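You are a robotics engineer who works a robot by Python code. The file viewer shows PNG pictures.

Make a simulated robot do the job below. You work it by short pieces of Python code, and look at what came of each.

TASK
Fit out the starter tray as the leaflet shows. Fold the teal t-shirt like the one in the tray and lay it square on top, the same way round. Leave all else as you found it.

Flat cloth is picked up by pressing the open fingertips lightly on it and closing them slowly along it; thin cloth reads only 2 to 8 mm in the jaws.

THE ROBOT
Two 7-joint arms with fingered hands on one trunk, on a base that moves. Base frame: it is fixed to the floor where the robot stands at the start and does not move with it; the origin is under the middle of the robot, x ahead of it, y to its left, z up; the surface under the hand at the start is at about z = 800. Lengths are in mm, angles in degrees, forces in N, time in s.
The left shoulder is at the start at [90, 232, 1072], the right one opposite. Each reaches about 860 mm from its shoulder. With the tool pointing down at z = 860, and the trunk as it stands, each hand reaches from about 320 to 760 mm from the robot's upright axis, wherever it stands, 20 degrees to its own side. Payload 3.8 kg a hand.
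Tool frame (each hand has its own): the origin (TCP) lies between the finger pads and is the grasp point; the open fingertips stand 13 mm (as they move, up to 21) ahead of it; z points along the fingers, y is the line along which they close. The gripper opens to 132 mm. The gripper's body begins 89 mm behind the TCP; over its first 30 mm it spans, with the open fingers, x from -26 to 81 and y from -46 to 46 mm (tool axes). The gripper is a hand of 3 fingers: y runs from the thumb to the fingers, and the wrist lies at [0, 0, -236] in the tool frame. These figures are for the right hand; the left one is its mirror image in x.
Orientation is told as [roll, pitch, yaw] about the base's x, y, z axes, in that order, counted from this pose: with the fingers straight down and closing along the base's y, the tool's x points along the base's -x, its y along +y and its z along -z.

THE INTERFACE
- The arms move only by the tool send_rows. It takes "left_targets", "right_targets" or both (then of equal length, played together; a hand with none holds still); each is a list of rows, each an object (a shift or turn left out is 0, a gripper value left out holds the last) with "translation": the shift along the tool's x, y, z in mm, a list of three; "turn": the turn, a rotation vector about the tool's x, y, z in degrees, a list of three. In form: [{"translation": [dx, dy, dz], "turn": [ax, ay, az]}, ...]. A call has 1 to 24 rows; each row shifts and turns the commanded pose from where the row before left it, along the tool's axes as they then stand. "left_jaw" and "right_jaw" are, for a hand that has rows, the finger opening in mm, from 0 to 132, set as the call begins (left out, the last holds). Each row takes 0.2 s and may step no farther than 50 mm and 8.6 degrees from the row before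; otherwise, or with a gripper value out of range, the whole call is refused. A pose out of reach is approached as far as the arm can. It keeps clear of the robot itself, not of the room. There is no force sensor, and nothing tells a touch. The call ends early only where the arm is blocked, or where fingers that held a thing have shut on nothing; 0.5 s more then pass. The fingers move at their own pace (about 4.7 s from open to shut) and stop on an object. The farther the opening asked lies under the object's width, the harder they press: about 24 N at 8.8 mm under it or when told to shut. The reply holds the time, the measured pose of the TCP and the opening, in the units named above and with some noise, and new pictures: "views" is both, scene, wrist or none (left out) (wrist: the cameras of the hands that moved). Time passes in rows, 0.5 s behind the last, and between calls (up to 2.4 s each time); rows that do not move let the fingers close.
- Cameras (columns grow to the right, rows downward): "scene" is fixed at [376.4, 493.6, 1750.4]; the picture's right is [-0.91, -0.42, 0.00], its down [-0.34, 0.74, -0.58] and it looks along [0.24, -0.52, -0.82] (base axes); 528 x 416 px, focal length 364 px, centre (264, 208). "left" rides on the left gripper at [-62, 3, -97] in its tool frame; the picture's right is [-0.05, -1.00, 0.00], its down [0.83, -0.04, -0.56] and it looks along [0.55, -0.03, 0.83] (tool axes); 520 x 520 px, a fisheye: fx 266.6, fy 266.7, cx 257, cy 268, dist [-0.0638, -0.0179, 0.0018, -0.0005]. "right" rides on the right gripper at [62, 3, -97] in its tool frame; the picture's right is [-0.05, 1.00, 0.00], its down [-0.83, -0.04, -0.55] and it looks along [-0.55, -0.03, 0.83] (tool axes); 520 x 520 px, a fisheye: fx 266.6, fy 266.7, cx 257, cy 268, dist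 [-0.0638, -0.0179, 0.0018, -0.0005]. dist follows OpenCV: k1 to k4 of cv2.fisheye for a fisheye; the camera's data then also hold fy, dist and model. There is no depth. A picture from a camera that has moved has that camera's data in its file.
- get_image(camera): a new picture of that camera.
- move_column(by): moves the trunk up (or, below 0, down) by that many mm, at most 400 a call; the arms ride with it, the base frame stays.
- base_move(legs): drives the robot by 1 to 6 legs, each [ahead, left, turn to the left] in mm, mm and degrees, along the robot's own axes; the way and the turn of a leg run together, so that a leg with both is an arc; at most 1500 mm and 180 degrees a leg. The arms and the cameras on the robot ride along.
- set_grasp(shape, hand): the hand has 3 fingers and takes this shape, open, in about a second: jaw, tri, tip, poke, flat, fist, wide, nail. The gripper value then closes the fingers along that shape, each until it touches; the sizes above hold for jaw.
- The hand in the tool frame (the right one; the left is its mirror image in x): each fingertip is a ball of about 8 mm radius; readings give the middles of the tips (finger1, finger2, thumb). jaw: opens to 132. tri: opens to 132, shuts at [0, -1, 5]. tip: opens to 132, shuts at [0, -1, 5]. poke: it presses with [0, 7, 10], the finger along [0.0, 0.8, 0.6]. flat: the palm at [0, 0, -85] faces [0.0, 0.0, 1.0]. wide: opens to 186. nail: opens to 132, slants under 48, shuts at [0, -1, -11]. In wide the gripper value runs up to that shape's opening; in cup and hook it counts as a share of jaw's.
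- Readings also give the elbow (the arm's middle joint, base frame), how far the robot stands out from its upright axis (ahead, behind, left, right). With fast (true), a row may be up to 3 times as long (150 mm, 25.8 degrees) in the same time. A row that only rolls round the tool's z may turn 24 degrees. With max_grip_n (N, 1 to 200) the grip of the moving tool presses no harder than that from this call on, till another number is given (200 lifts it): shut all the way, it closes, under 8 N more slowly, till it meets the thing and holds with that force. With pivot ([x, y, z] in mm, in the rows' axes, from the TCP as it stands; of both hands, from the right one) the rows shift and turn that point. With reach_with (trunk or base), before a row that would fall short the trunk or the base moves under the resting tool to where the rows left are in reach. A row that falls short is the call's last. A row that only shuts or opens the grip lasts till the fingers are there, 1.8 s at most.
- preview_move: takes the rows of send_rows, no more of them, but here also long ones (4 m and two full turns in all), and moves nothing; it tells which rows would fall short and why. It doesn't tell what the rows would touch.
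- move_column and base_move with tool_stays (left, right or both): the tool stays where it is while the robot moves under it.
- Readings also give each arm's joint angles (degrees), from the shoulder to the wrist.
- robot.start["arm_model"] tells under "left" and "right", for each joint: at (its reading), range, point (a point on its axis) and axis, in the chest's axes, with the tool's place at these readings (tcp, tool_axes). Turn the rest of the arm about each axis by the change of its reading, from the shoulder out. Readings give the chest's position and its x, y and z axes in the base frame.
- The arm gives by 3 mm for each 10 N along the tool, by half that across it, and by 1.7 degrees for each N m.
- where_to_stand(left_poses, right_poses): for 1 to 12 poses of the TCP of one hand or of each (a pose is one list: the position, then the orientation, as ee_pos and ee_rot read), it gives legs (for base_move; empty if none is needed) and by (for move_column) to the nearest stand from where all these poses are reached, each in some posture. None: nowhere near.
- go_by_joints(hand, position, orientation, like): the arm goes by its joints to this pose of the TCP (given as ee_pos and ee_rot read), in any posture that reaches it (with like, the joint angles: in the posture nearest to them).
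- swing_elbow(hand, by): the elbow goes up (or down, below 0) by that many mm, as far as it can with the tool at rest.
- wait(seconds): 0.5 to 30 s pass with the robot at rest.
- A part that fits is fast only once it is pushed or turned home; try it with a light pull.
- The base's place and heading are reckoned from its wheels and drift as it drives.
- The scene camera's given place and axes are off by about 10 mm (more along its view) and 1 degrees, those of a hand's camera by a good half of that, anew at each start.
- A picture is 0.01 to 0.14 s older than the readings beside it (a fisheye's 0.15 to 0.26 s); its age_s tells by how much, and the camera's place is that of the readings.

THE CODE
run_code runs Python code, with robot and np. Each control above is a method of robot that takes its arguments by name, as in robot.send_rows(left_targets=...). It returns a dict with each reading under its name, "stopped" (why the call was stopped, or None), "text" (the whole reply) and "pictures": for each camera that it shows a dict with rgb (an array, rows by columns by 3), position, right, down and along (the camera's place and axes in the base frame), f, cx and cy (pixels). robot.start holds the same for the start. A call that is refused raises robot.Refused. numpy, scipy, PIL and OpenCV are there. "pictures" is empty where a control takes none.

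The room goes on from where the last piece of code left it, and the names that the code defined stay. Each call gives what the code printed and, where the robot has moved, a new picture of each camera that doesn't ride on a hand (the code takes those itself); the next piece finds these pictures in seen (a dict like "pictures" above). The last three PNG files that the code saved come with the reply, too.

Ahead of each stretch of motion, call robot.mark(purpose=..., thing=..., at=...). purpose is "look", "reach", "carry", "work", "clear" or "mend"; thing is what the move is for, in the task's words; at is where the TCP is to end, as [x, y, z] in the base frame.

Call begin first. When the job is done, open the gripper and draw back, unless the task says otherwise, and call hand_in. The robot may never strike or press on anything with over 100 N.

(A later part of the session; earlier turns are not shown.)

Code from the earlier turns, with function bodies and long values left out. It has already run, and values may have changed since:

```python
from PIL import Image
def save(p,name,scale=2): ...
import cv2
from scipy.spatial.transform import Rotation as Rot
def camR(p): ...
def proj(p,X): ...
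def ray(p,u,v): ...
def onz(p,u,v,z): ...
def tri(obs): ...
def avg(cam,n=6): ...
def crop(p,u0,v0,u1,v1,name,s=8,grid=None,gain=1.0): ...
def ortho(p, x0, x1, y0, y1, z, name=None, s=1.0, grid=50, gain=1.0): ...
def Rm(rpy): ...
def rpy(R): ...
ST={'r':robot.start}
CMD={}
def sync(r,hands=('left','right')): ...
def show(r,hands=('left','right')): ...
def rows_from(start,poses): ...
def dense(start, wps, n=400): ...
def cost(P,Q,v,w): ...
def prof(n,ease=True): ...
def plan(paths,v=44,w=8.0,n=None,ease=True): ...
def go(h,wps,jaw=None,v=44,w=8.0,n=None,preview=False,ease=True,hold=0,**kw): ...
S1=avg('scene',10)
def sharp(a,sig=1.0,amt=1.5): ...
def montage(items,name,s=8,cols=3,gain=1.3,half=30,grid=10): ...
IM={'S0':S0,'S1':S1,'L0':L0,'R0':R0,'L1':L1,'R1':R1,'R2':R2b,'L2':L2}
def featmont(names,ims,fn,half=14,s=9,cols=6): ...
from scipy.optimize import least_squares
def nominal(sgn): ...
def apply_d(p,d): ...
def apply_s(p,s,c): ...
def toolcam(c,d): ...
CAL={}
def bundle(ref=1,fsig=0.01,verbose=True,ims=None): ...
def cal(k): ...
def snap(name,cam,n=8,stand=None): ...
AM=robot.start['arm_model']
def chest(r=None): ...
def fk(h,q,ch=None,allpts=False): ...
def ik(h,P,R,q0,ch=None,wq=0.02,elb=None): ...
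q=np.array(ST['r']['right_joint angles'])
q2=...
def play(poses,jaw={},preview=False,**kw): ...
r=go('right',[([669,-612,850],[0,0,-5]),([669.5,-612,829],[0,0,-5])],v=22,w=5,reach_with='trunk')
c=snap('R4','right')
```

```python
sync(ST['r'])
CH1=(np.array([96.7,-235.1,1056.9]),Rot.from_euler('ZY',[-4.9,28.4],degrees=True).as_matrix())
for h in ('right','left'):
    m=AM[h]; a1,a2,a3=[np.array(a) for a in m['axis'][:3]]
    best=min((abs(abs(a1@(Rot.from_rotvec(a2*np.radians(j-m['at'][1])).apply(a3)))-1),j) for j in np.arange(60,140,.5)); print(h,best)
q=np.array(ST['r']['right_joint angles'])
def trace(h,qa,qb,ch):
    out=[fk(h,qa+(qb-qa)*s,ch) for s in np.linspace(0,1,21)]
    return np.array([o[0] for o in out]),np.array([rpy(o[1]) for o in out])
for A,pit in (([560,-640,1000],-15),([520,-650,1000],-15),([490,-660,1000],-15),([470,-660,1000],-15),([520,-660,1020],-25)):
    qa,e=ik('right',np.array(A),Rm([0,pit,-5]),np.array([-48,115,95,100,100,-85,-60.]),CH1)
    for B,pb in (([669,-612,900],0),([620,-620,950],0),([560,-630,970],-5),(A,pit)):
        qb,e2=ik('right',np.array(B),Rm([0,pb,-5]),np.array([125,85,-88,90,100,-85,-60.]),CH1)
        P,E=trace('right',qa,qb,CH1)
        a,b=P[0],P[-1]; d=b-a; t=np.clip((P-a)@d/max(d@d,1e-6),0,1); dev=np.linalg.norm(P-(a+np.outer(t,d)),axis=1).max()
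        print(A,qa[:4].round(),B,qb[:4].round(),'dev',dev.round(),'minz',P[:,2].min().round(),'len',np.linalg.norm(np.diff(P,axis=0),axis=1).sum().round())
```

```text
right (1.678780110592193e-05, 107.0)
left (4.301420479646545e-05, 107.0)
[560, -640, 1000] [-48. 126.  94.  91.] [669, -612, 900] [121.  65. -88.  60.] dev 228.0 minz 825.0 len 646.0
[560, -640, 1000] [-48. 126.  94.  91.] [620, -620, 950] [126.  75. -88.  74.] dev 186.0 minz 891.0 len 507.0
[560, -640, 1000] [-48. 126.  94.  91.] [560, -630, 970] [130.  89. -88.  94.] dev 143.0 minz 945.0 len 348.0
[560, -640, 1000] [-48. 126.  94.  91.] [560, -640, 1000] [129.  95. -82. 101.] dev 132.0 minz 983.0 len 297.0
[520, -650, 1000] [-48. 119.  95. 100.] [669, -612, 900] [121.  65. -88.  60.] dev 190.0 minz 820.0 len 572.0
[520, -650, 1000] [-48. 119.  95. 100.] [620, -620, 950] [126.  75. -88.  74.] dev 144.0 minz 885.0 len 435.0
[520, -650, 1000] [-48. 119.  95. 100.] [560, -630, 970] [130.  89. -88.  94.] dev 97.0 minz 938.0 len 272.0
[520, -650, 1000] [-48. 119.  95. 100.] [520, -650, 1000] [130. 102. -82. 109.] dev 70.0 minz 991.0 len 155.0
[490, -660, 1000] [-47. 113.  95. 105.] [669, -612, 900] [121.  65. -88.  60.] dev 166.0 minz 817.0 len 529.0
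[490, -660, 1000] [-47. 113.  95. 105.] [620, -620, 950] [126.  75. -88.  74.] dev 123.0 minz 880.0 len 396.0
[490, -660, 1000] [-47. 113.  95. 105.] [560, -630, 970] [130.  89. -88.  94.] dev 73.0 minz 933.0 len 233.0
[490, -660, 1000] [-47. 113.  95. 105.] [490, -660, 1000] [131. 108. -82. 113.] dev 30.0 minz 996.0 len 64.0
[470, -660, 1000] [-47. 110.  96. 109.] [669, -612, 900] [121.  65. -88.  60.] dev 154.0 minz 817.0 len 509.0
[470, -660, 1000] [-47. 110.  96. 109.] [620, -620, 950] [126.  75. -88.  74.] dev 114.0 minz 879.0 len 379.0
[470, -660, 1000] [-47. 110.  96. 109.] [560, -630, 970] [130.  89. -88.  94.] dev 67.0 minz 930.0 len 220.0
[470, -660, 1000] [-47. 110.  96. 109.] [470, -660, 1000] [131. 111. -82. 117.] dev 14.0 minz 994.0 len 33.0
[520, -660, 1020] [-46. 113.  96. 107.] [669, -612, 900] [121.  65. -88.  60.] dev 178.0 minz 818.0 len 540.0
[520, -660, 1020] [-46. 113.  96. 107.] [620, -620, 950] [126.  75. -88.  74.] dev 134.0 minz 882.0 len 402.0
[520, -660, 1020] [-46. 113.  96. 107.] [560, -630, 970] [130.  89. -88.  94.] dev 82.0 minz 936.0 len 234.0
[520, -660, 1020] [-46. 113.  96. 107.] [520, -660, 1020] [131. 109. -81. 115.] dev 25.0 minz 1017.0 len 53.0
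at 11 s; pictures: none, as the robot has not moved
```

```python
robot.mark(purpose='mend',thing='right arm posture, to reach the red ring',at=[560,-630,980])
r=robot.move_column(by=80); ST['r']=r; sync(r); show(r)
r=go('right',[([520,-650,1000],[0,-12,-5])])
q=np.array(r['right_joint angles'])
qb,e2=ik('right',np.array([560,-630,980]),Rm([0,-5,-5]),np.array([130,89,-88,94,100,-85,-60.]))
P,E=trace('right',q,qb,chest()); print(qb.round(),P[::2].round())
if P[:,2].min()>920 and not ST['bad']:
    r=robot.go_by_joints(hand='right',position=[560,-630,980],orientation=[0,-5,-5],like=[float(v) for v in qb]); ST['r']=r; sync(r,['right']); show(r)
    go('right',[([668,-612,868],[0,0,-5]),([669.5,-612,816],[0,0,-5])],preview=True)
```

```text
t 12.4 stopped None
left [470.6, 189.9, 1019.6] [0.1, 0.0, 80.0] open 132.0 tips [[-11.4, 73.8, 4.7], [11.8, 73.9, 5.2], [0.2, -75.5, 3.9]] q [60.0, 129.9, -24.2, 105.4, -54.1, 91.1, 9.1] elb [182.0, 264.0, 1233.0] | cmd [ 470.6  189.9 1019.6] [ 0.1  0.  80. ]
right [653.1, -604.3, 1018.1] [0.2, -13.6, -5.6] open 81.6 tips [[12.0, 49.9, 5.3], [-12.3, 49.6, 4.7], [-0.2, -51.3, 3.9]] q [-43.4, 146.6, 87.7, 62.4, 104.2, -88.5, -65.8] elb [313.9, -668.1, 1182.0] | cmd [ 653.1 -604.3 1018.1] [  0.2 -13.6  -5.6]
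base [53.1, -231.1, -5.0] chest [97.0, -235.1, 1056.8] [0.8762, -0.075, -0.4762] trunk [-358.0, 124.0]
{"right joints allow a turn about the tool's z of": [230.0, -110.0]}
t 13.8 stopped None
right [519.4, -650.6, 1000.6] [0.0, -12.4, -5.1] open 81.6 tips [[12.0, 49.9, 5.3], [-12.3, 49.6, 4.7], [-0.2, -51.3, 3.9]] q [-38.8, 120.4, 85.1, 97.1, 104.6, -89.2, -57.7] elb [198.0, -756.9, 1170.9] | cmd [ 520. -650. 1000.] [ -0. -12.  -5.]
base [53.0, -231.1, -5.0] chest [96.6, -235.1, 1056.8] [0.8763, -0.0749, -0.4759] trunk [-358.0, 124.0]
[131.  89. -88.  93. 106. -92. -57.] [[ 519. -651. 1001.]
 [ 508. -687. 1010.]
 [ 498. -718. 1010.]
 [ 491. -737. 1001.]
 [ 490. -744.  986.]
 [ 497. -737.  968.]
 [ 510. -719.  954.]
 [ 526. -693.  947.]
 [ 541. -665.  948.]
 [ 553. -643.  959.]
 [ 560. -630.  980.]]
t 20.0 stopped None
left [470.6, 189.9, 1020.2] [0.0, 0.0, 80.0] open 132.0 tips [[-11.4, 73.8, 4.7], [11.8, 73.9, 5.2], [0.2, -75.5, 3.9]] q [60.2, 130.0, -24.2, 105.4, -54.0, 91.1, 9.0] elb [181.0, 263.9, 1232.9] | cmd [ 470.6  189.9 1019.6] [ 0.1  0.  80. ]
right [560.7, -630.1, 979.4] [0.0, -5.3, -5.2] open 81.6 tips [[12.0, 49.9, 5.3], [-12.3, 49.6, 4.7], [-0.2, -51.3, 3.9]] q [126.9, 88.8, -82.3, 93.5, 104.4, -94.0, -56.4] elb [268.2, -743.8, 1163.0] | cmd [ 560.7 -630.1  979.4] [ 0.  -5.3 -5.2]
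base [53.0, -231.1, -5.0] chest [96.9, -234.9, 1056.2] [0.8758, -0.075, -0.4769] trunk [-358.0, 124.0]
6 rows: every row is in reach
at 20 s; pictures: scene
```

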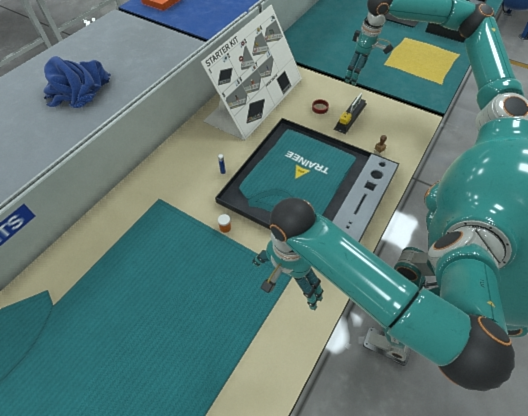

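```python
robot.start["right joints allow a turn about the tool's z of"]=0; robot.start["left joints allow a turn about the tool's z of"]=0
c=snap('R5','right'); save(c,'c.png')
robot.mark(purpose='reach',thing='red ring',at=[669.5,-612,816])
r=go('right',[([660,-613,890],[0,0,-5]),([669.5,-612,838],[0,0,-5])],v=36)
c=snap('R6','right'); save(c,'a.png')
ortho(c,610,730,-680,-540,815,'b.png',s=7,grid=10)
```

```text
t 21.8 stopped None
right [668.4, -611.3, 837.7] [0.1, 0.3, -4.7] open 81.6 tips [[12.0, 49.9, 5.3], [-12.3, 49.6, 4.7], [-0.2, -51.3, 3.9]] q [114.3, 64.0, -86.5, 61.3, 101.8, -84.6, -68.3] elb [377.1, -670.0, 1098.1] | cmd [ 669.5 -612.   838. ] [ 0.  0. -5.]
base [53.0, -231.1, -5.0] chest [96.9, -234.9, 1056.2] [0.8758, -0.075, -0.4768] trunk [-358.0, 124.0]
at 22 s; pictures: scene, c.png, a.png, b.png
```

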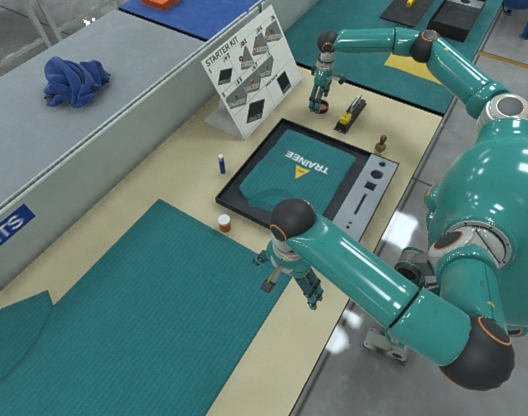

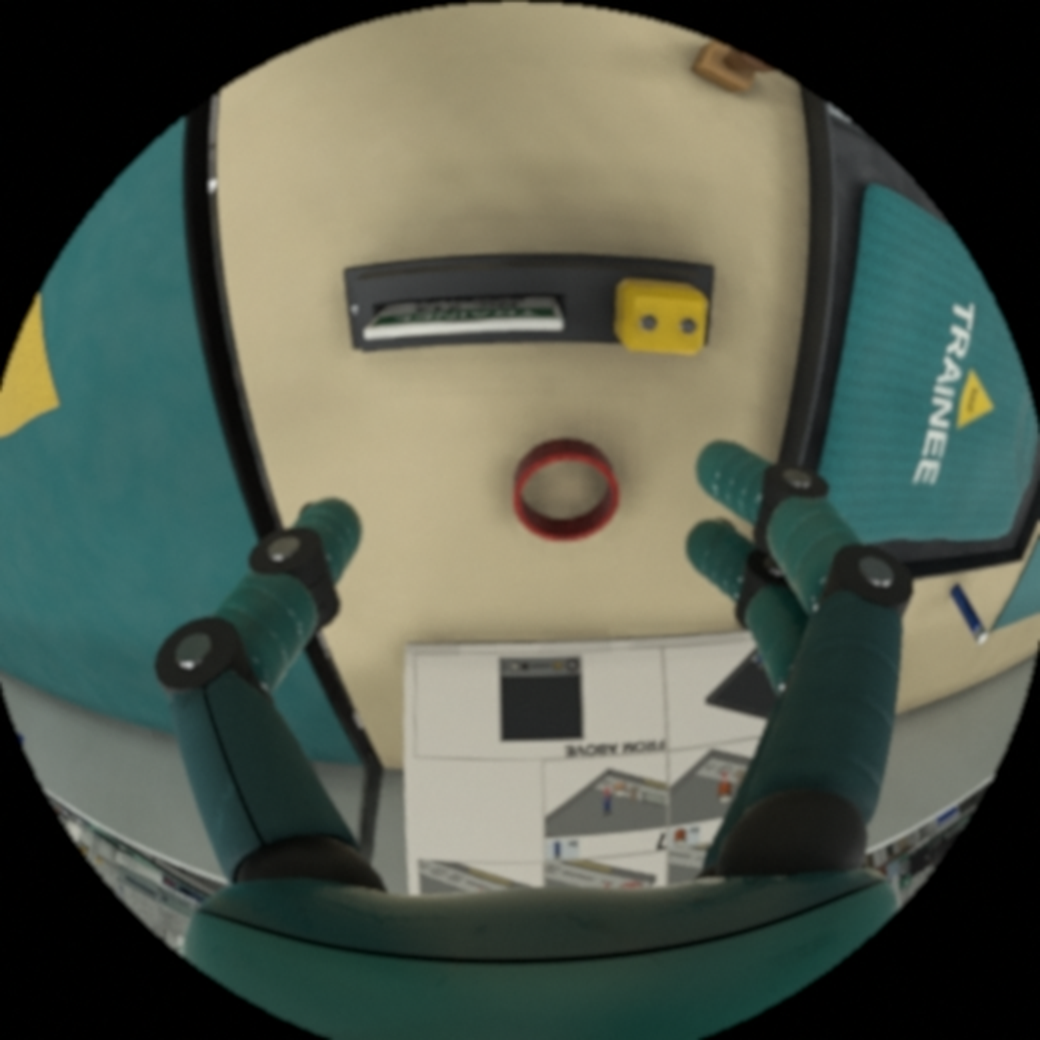

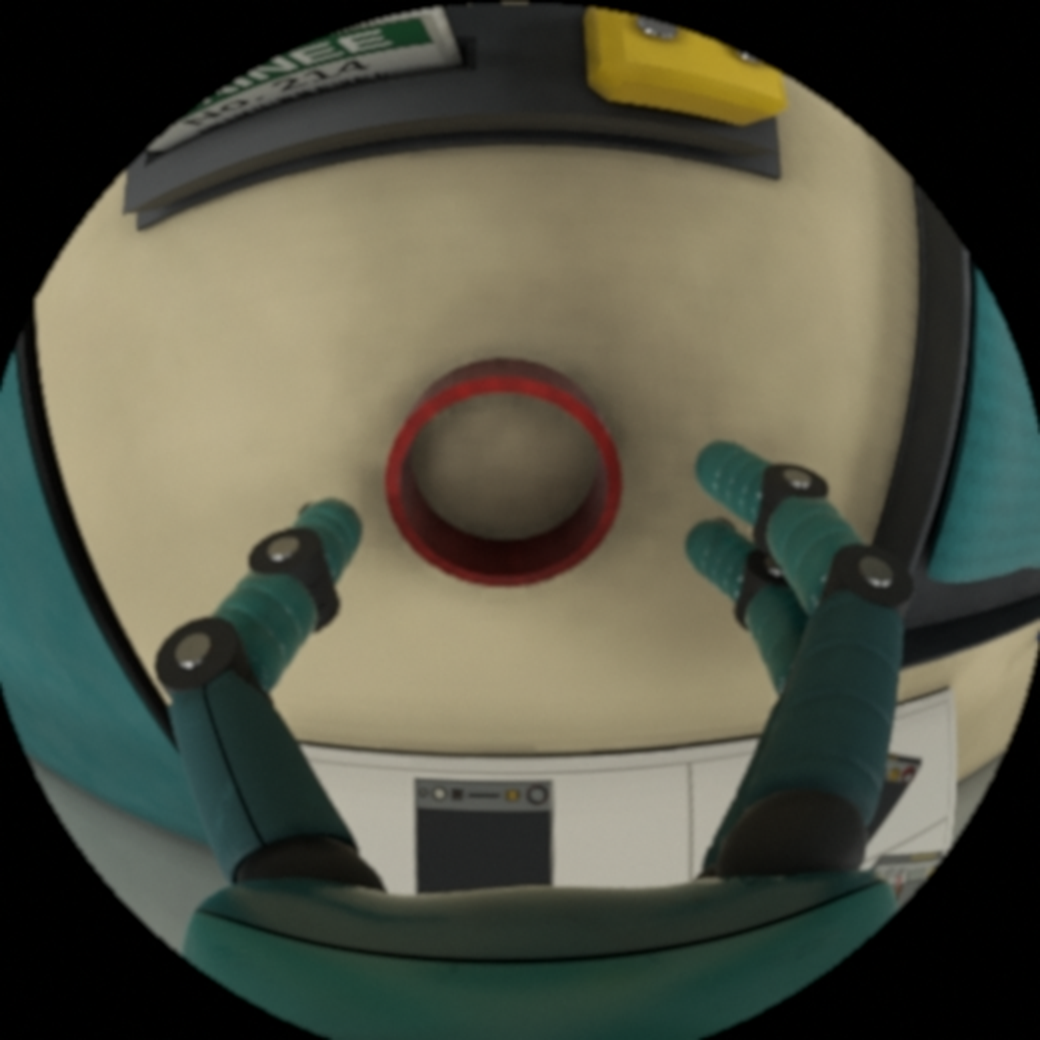

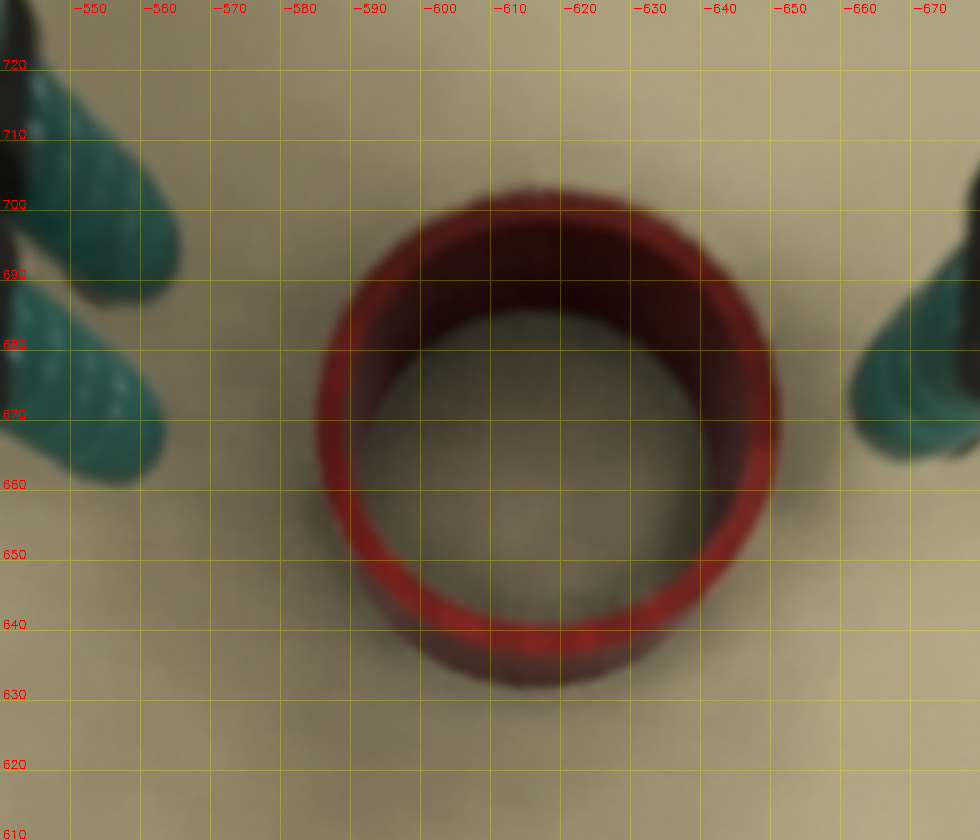

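```python
def grip(h,jaw,force=None,n=1):
    a={h+'_targets':[{}]*n,h+'_jaw':jaw}
    if force: a['max_grip_n']=force
    r=robot.send_rows(**a); ST['r']=r; show(r,[h]); return r
r=go('right',[([670.6,-618.5,828],[0,0,-5]),([670.6,-618.7,816],[0,0,-5])],v=9)
r=grip('right',50,20)
c=snap('R7','right'); save(c,'a.png')
ortho(c,610,730,-680,-540,817,'b.png',s=7,grid=10)
```

```text
t 22.8 stopped None
right [669.2, -618.5, 816.2] [0.0, 0.3, -4.7] open 81.6 tips [[12.0, 49.9, 5.3], [-12.3, 49.6, 4.7], [-0.2, -51.3, 3.9]] q [111.9, 63.7, -86.2, 60.4, 101.2, -82.6, -69.4] elb [378.0, -672.0, 1087.1] | cmd [ 670.6 -618.7  816. ] [ 0.  0. -5.]
base [53.0, -231.1, -5.0] chest [96.9, -235.0, 1056.2] [0.8758, -0.0749, -0.4768] trunk [-358.0, 124.0]
t 24.3 stopped None
right [669.2, -618.2, 816.2] [0.0, 0.3, -4.7] open 55.2 tips [[12.6, 37.5, 5.0], [-11.7, 34.4, 4.4], [0.1, -36.0, 3.7]] q [111.9, 63.6, -86.3, 60.4, 101.2, -82.6, -69.4] elb [378.0, -672.0, 1087.1] | cmd [ 670.6 -618.7  816. ] [ 0.  0. -5.]
base [53.0, -231.1, -5.0] chest [96.9, -235.0, 1056.2] [0.8758, -0.075, -0.4768] trunk [-358.0, 124.0]
at 24 s; pictures: scene, a.png, b.png
```

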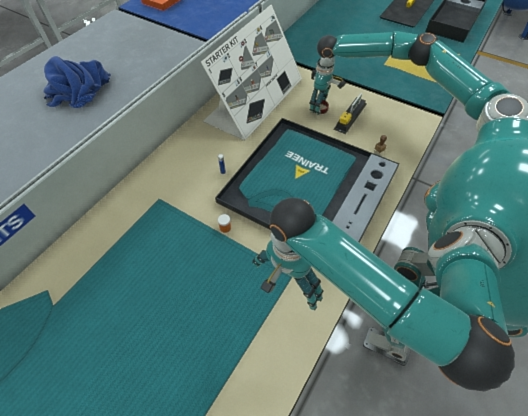

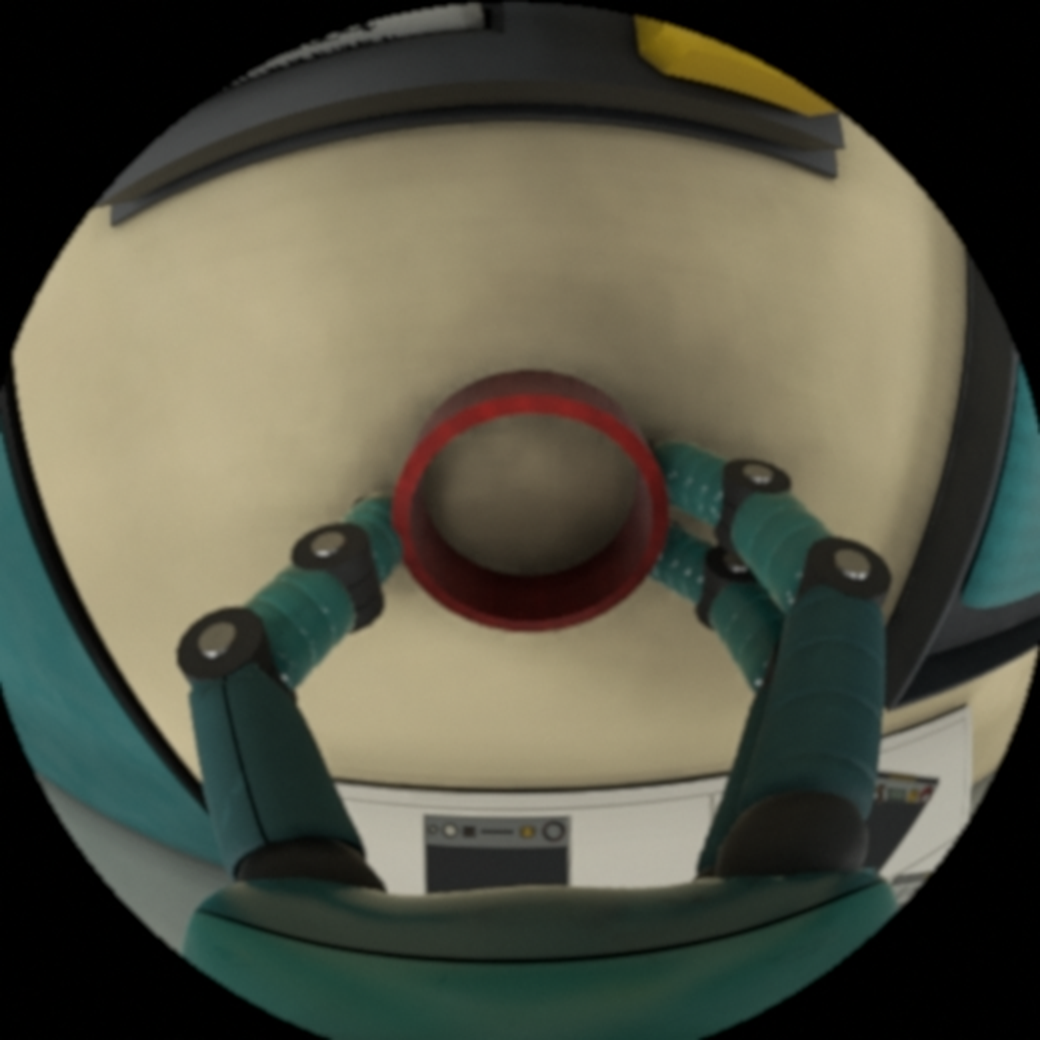

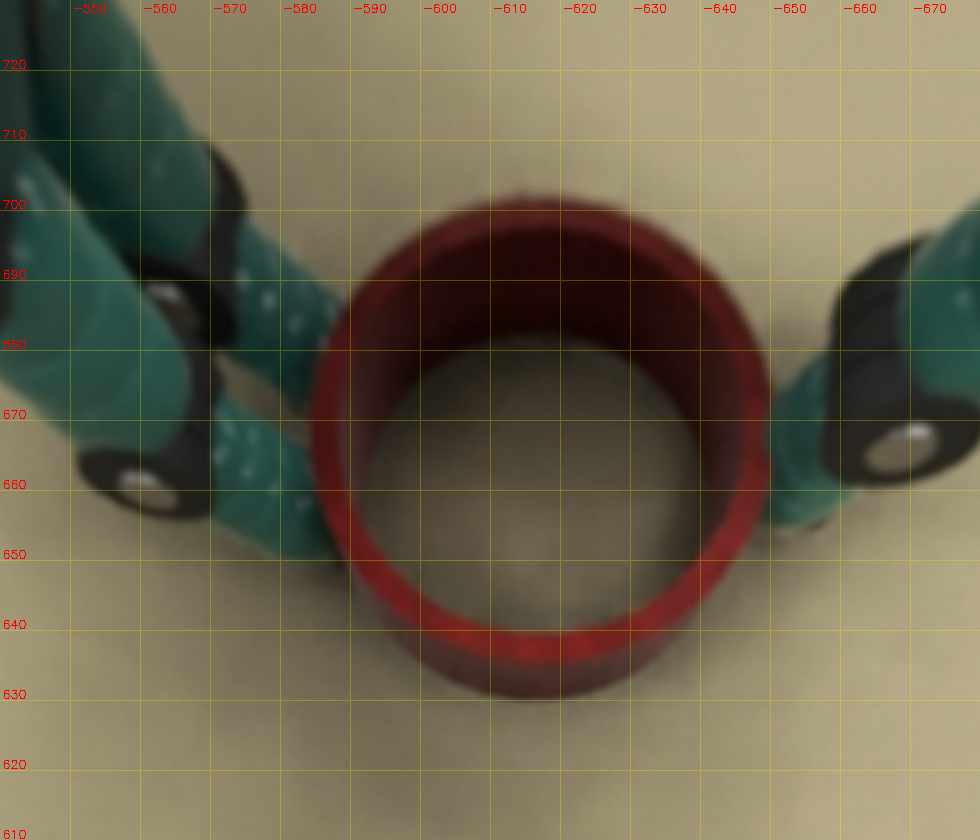

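```python
montage([(IM['R6'],166,266),(IM['R6'],362,236),(IM['R6'],357,272)],'a.png',s=10,half=25,gain=1.6)
tc=toolcam('R',CAL['c']['R']); print(proj(tc,IM['R6']['tips']).round(1))
ortho(cal('L1'),360,460,-170,0,823,'b.png',s=7,grid=10)
ortho(cal('L0'),360,460,-170,0,823,'c.png',s=7,grid=10)
wp=[([668,-612,880],[0,0,-5]),([600,-480,925],[0,0,0]),([440,-130,915],[0,0,15]),([406,-58,880],[0,0,20])]
go('right',wp,preview=True)
```

```text
[[363.5 233.5]
 [356.7 274.4]
 [165.1 264.4]]
17 rows: every row is in reach
at 24 s; pictures: scene, a.png, b.png, c.png
```

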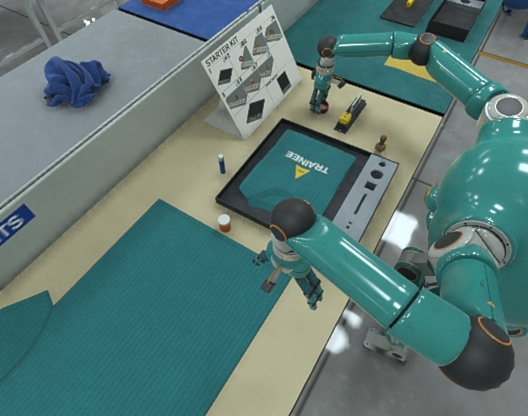

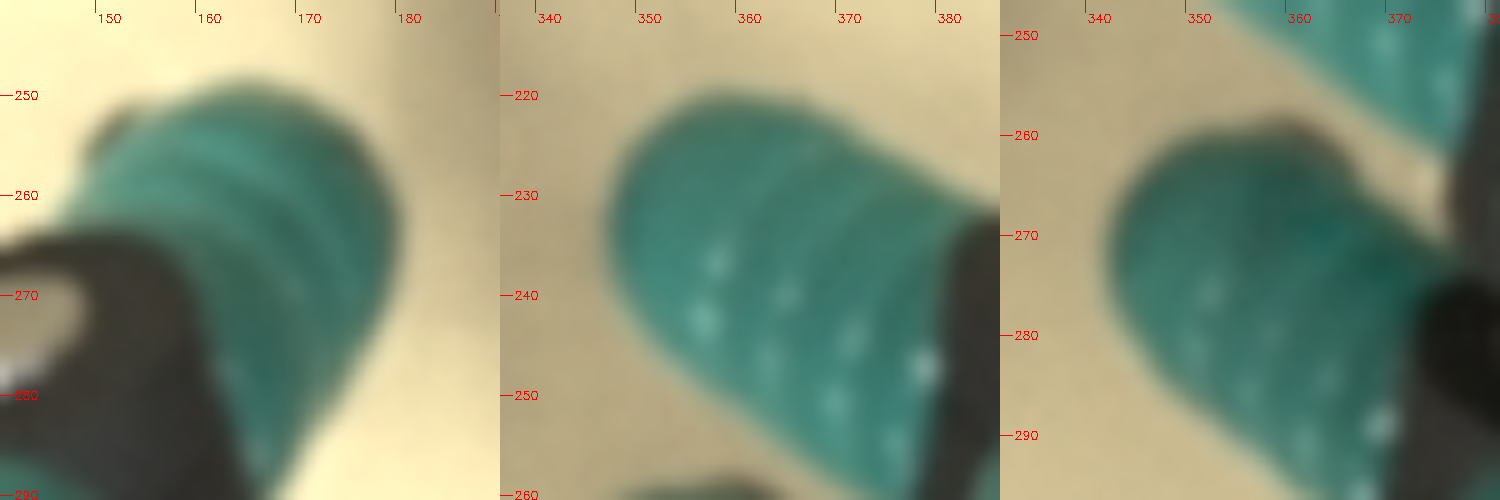

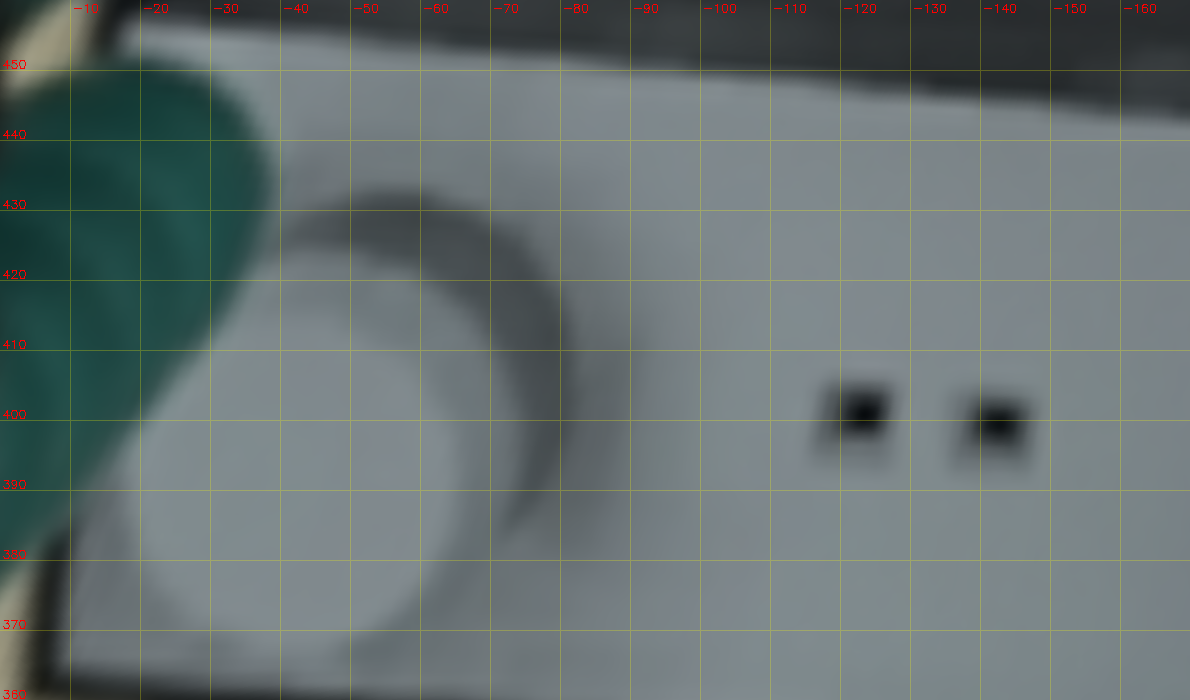

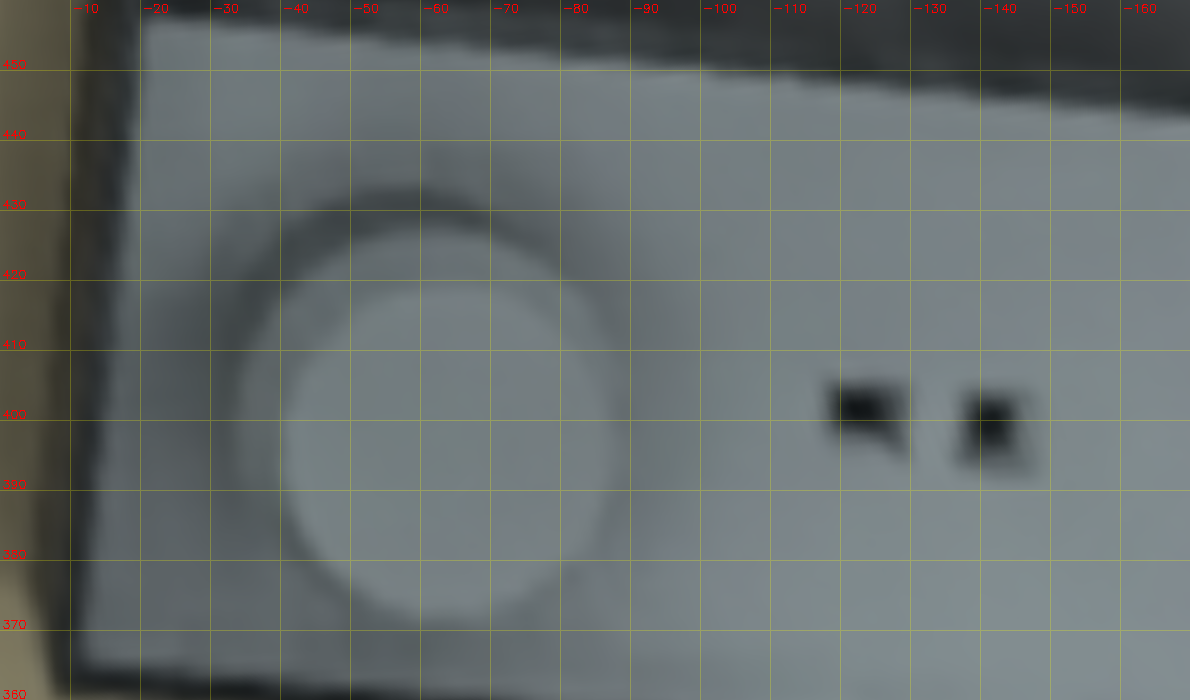

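```python
robot.mark(purpose='carry',thing='red ring onto the peg of the tray',at=[406,-57,839])
wp=[([669,-614,870],[0,0,-5]),([610,-490,925],[0,0,-2]),([445,-135,915],[0,0,8]),([406,-58,878],[0,0,10])]
r=go('right',wp)
c=snap('R8','right'); save(c,'a.png')
ortho(c,350,460,-170,10,823,'b.png',s=7,grid=10)
ortho(c,350,460,-170,10,844,'c.png',s=7,grid=10)
```

```text
{'stopped in row 6 (right hand)': 'the held thing left the tool; the commanded pose is now the measured one'}
STOPPED stopped in row 6 (right hand): the held thing left the tool; the commanded pose is now the measured one
t 26.0 stopped stopped in row 6 (right hand): the held thing left the tool; the commanded pose is now the measured one
right [601.5, -474.8, 925.3] [0.0, 0.1, -1.3] open 50.1 tips [[12.3, 33.0, 5.4], [-11.2, 33.3, 4.3], [-0.6, -34.2, 4.1]] q [125.7, 65.5, -84.9, 87.9, 105.4, -90.2, -44.1] elb [370.0, -663.0, 1152.8] | cmd [ 601.5 -474.8  925.3] [-0.   0.1 -1.3]
base [53.0, -231.1, -5.0] chest [96.6, -235.4, 1058.2] [0.8774, -0.075, -0.4739] trunk [-359.0, 122.0]
at 26 s; pictures: scene, a.png, b.png, c.png
```

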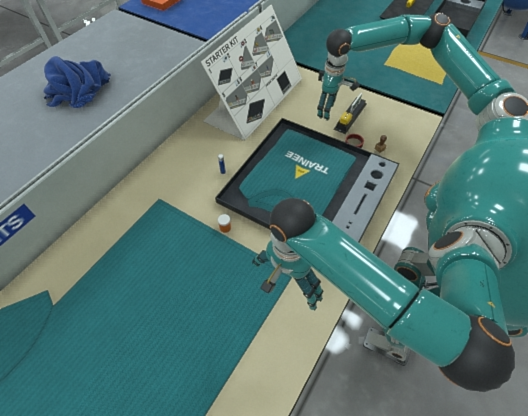

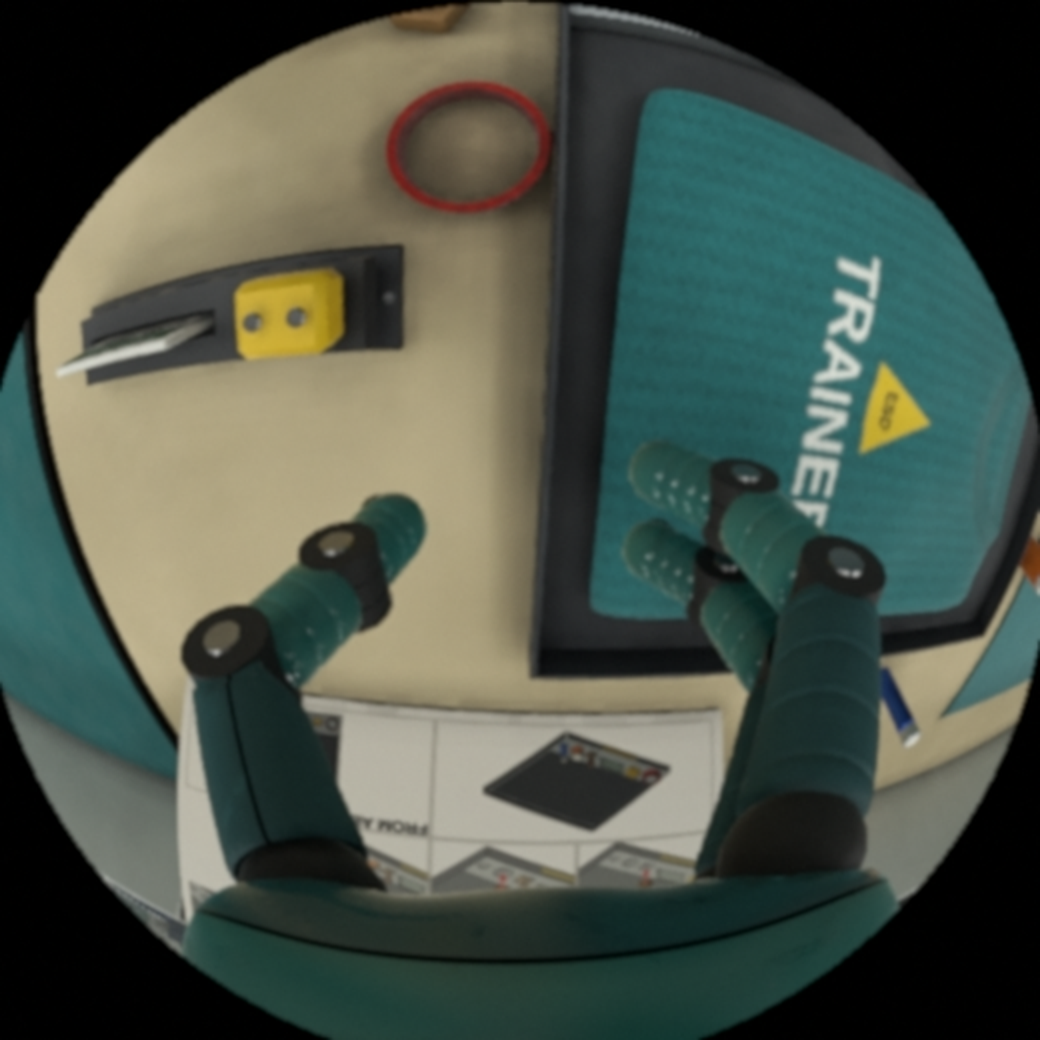

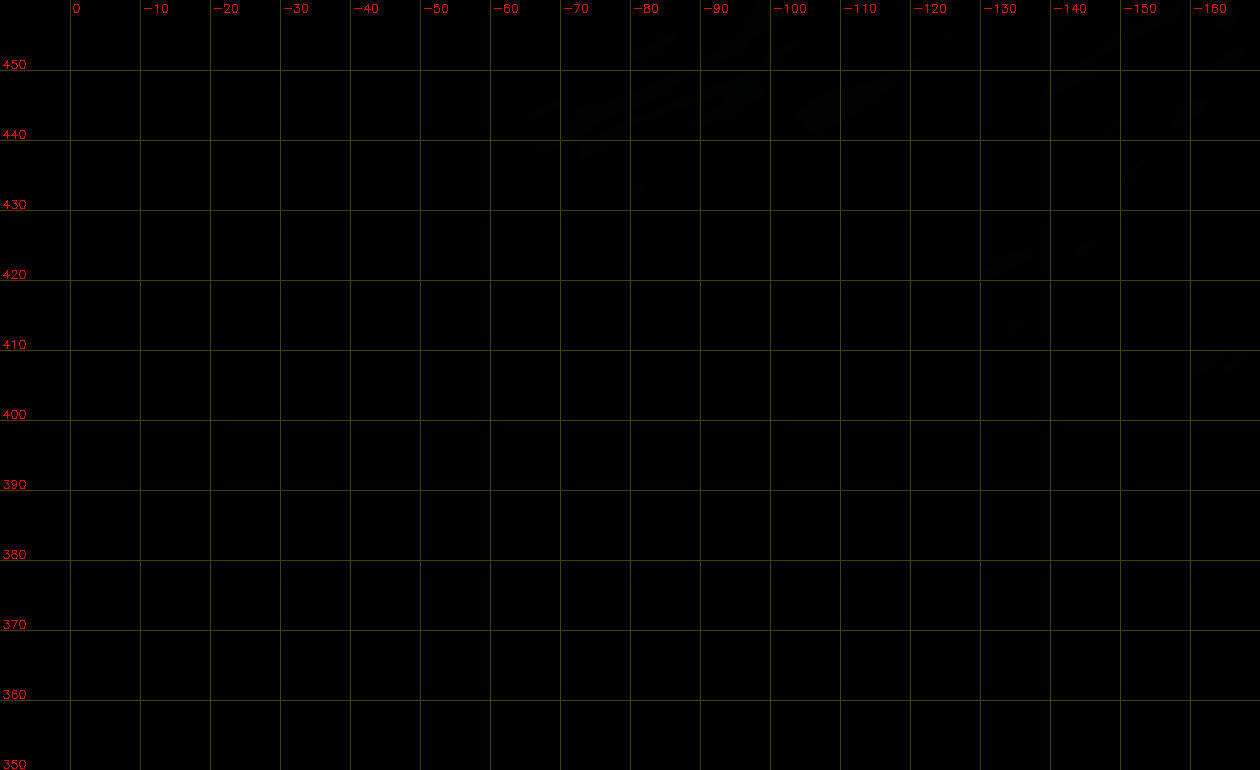

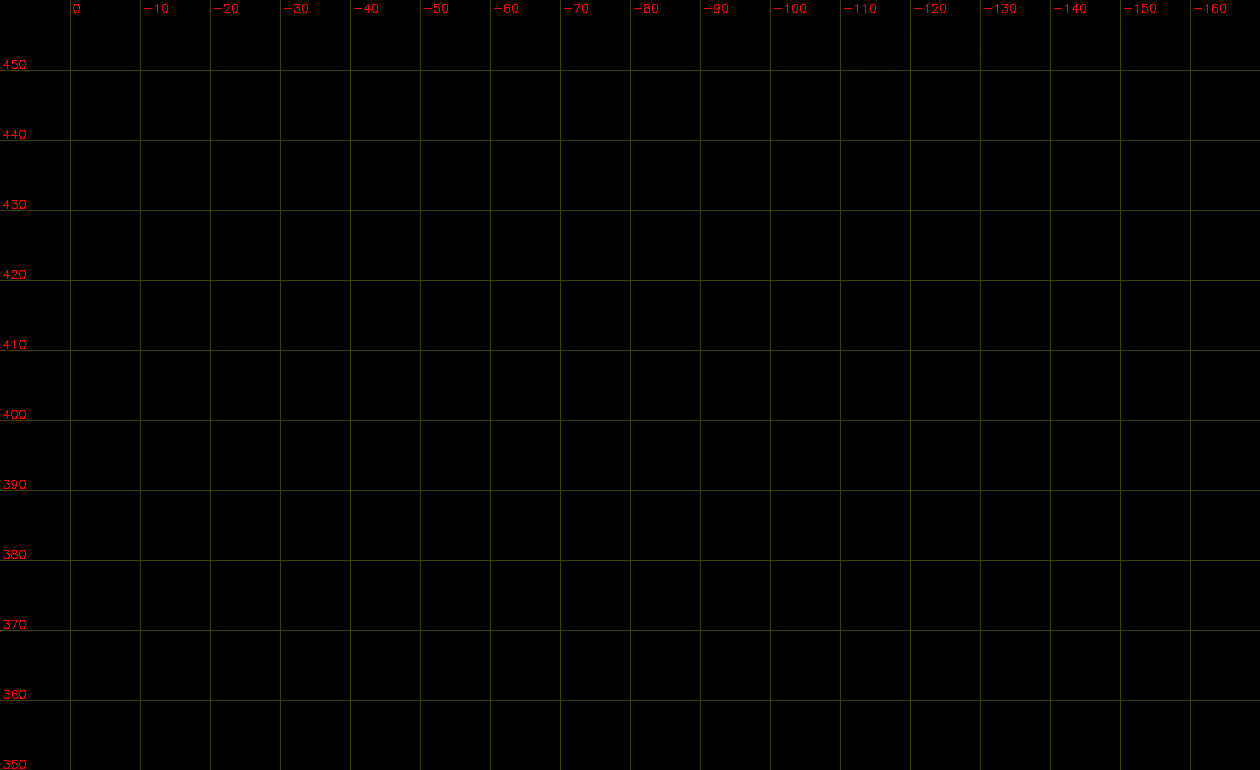

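```python
c=apply_d(IM['R8'],CAL['c']['R'])
ortho(c,380,600,-620,-400,817,'a.png',s=4.5,grid=20)
S2=avg('scene',10); IM['S2']=S2
crop(S2,325,100,405,180,'b.png',s=11,grid=10,gain=1.2)
tc=toolcam('R',CAL['c']['R'])
def onplane(p,u,v,n,d):
    r_=ray(p,u,v); n=np.array(n,float); t=(d-n@p['position'])/(n@r_); return p['position']+t*r_
for nm,uv,x in (('th dist 82',(142,274),9),('th mid 82',(97,325),10),('f1 dist 82',(398,239),21),('f1 mid 82',(438,286),22),('th dist 50',(168,271.5),9),('th mid 50',(111,318),10),('th dist 132',(111,274),9),('th mid 132',(106,320),10)):
    print(nm,onplane(tc,*uv,[1,0,0],x).round())
c5=apply_d(IM['R5'],CAL['c']['R'])
ortho(c5,360,600,-740,-420,800,'c.png',s=4,grid=20)
```

```text
th dist 82 [  9. -54. -18.]
th mid 82 [ 10. -61. -51.]
f1 dist 82 [ 21.  57. -18.]
f1 mid 82 [ 22.  57. -52.]
th dist 50 [  9. -41. -17.]
th mid 50 [ 10. -56. -47.]
th dist 132 [  9. -72. -17.]
th mid 132 [ 10. -58. -48.]
at 26 s; pictures: a.png, b.png, c.png
```

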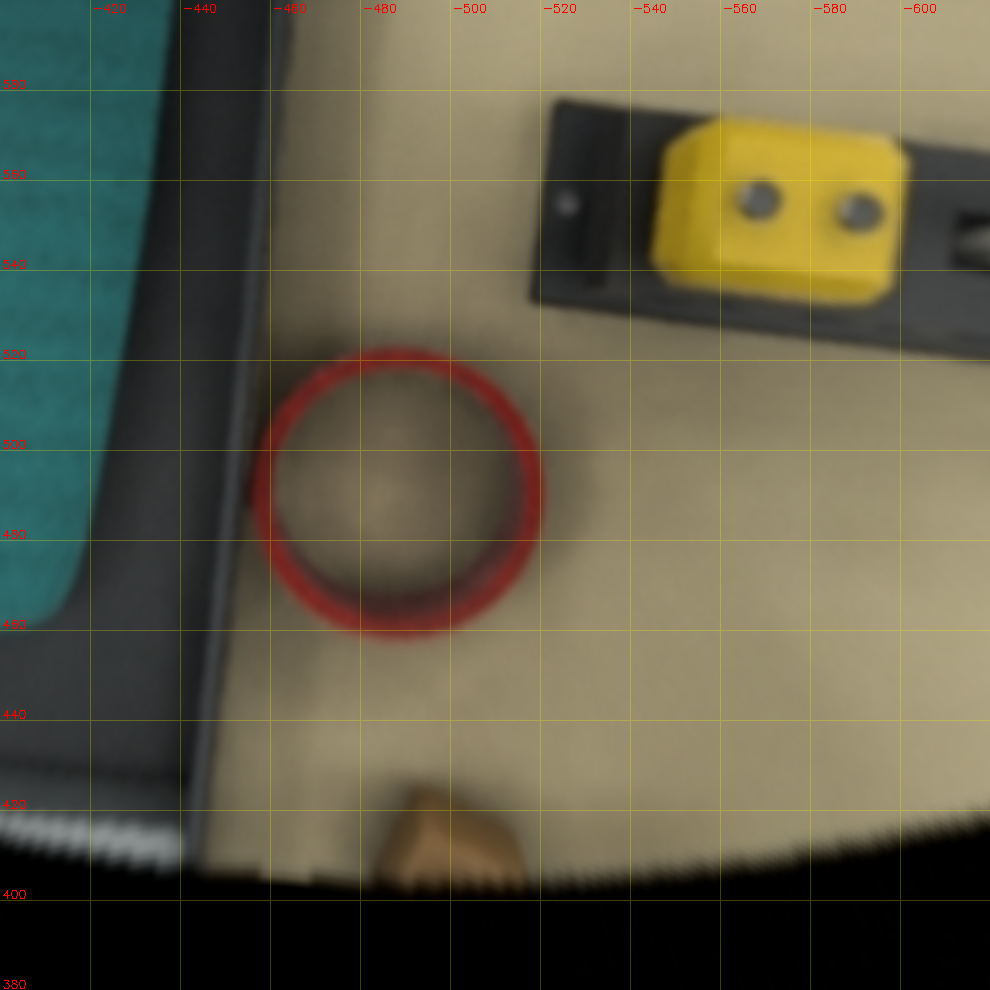

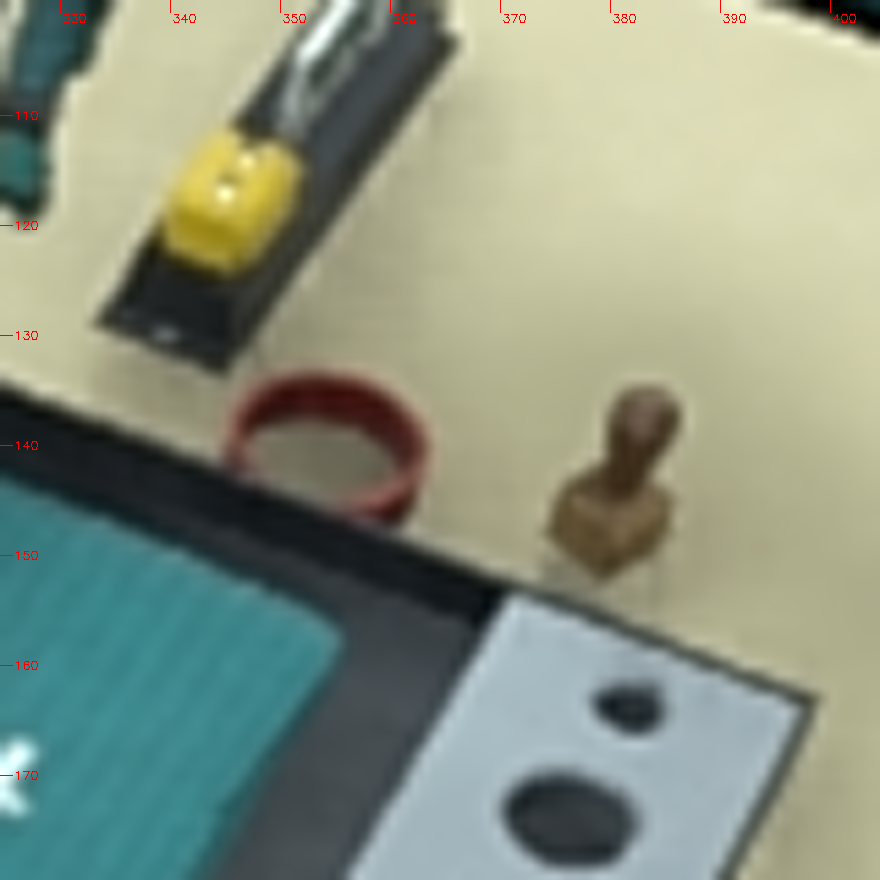

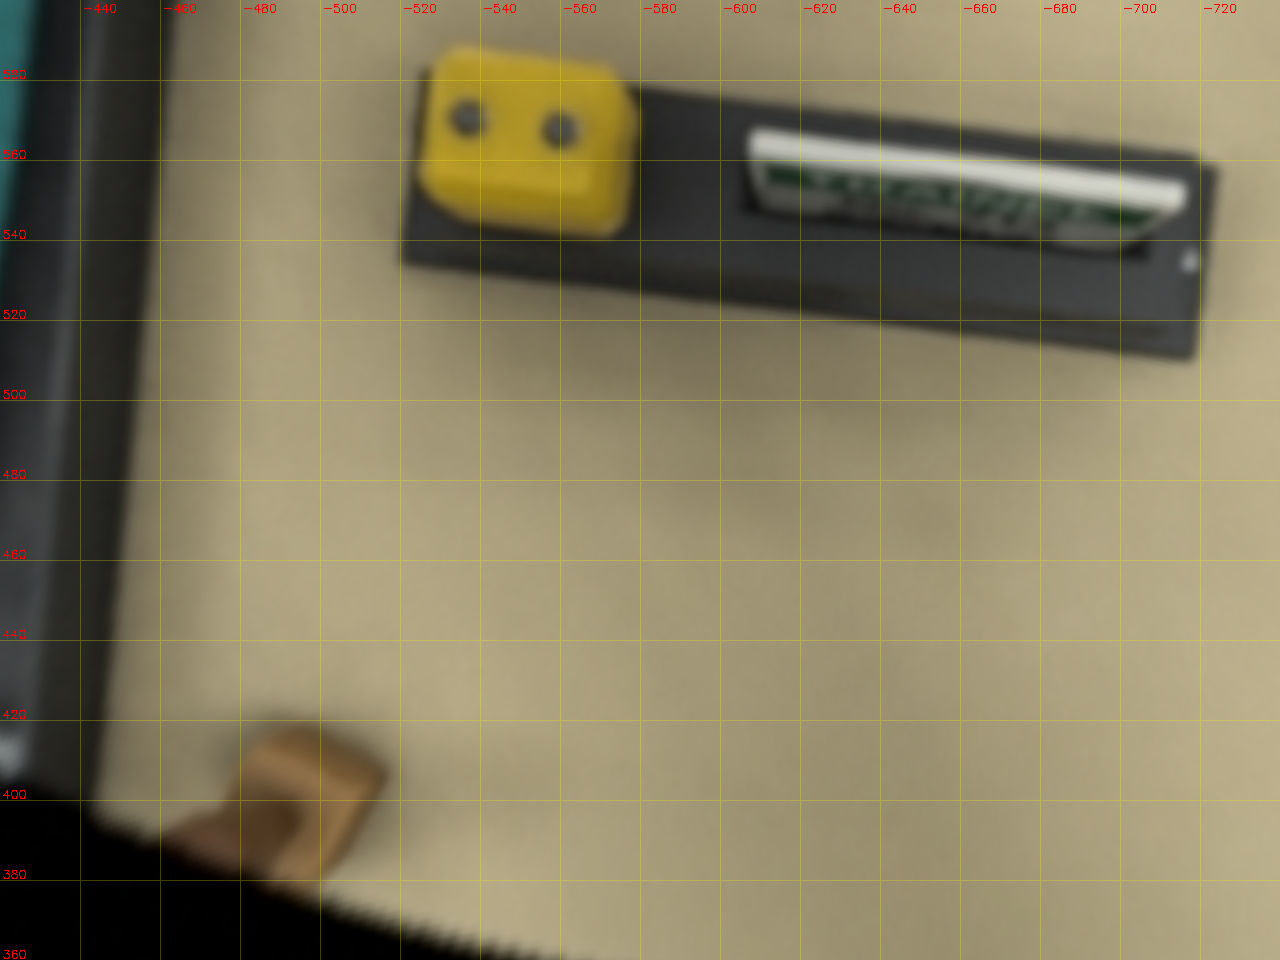

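```python
robot.mark(purpose='mend',thing='red ring, picked up again after it slipped',at=[490,-488,816])
wp=[([505,-487,900],[0,0,-80]),([490,-488,868],[0,0,-95]),([490,-488,842],[0,0,-95])]
go('right',wp,preview=True)
r=go('right',wp,jaw=80)
c=snap('R9','right'); save(c,'a.png')
ortho(c,430,550,-550,-420,817,'b.png',s=7,grid=10)
a=crop(S1,330,100,370,135,'/tmp/x.jpg',s=16,grid=10); b=crop(S2,330,100,370,135,'/tmp/x.jpg',s=16,grid=10); Image.fromarray(np.hstack([a,b])).save('c.png')
```

```text
14 rows: every row is in reach
t 29.2 stopped None
right [489.8, -487.5, 842.1] [0.2, -0.1, -95.1] open 78.3 tips [[12.0, 47.9, 5.2], [-11.8, 48.5, 5.1], [0.2, -49.9, 4.9]] q [123.4, 79.3, -94.7, 119.0, 99.3, -75.6, 64.1] elb [315.0, -719.9, 1147.9] | cmd [ 490. -488.  842.] [  0.   0. -95.]
base [53.0, -231.1, -5.0] chest [96.5, -235.0, 1058.5] [0.8777, -0.0751, -0.4734] trunk [-359.0, 122.0]
at 29 s; pictures: scene, a.png, b.png, c.png
```

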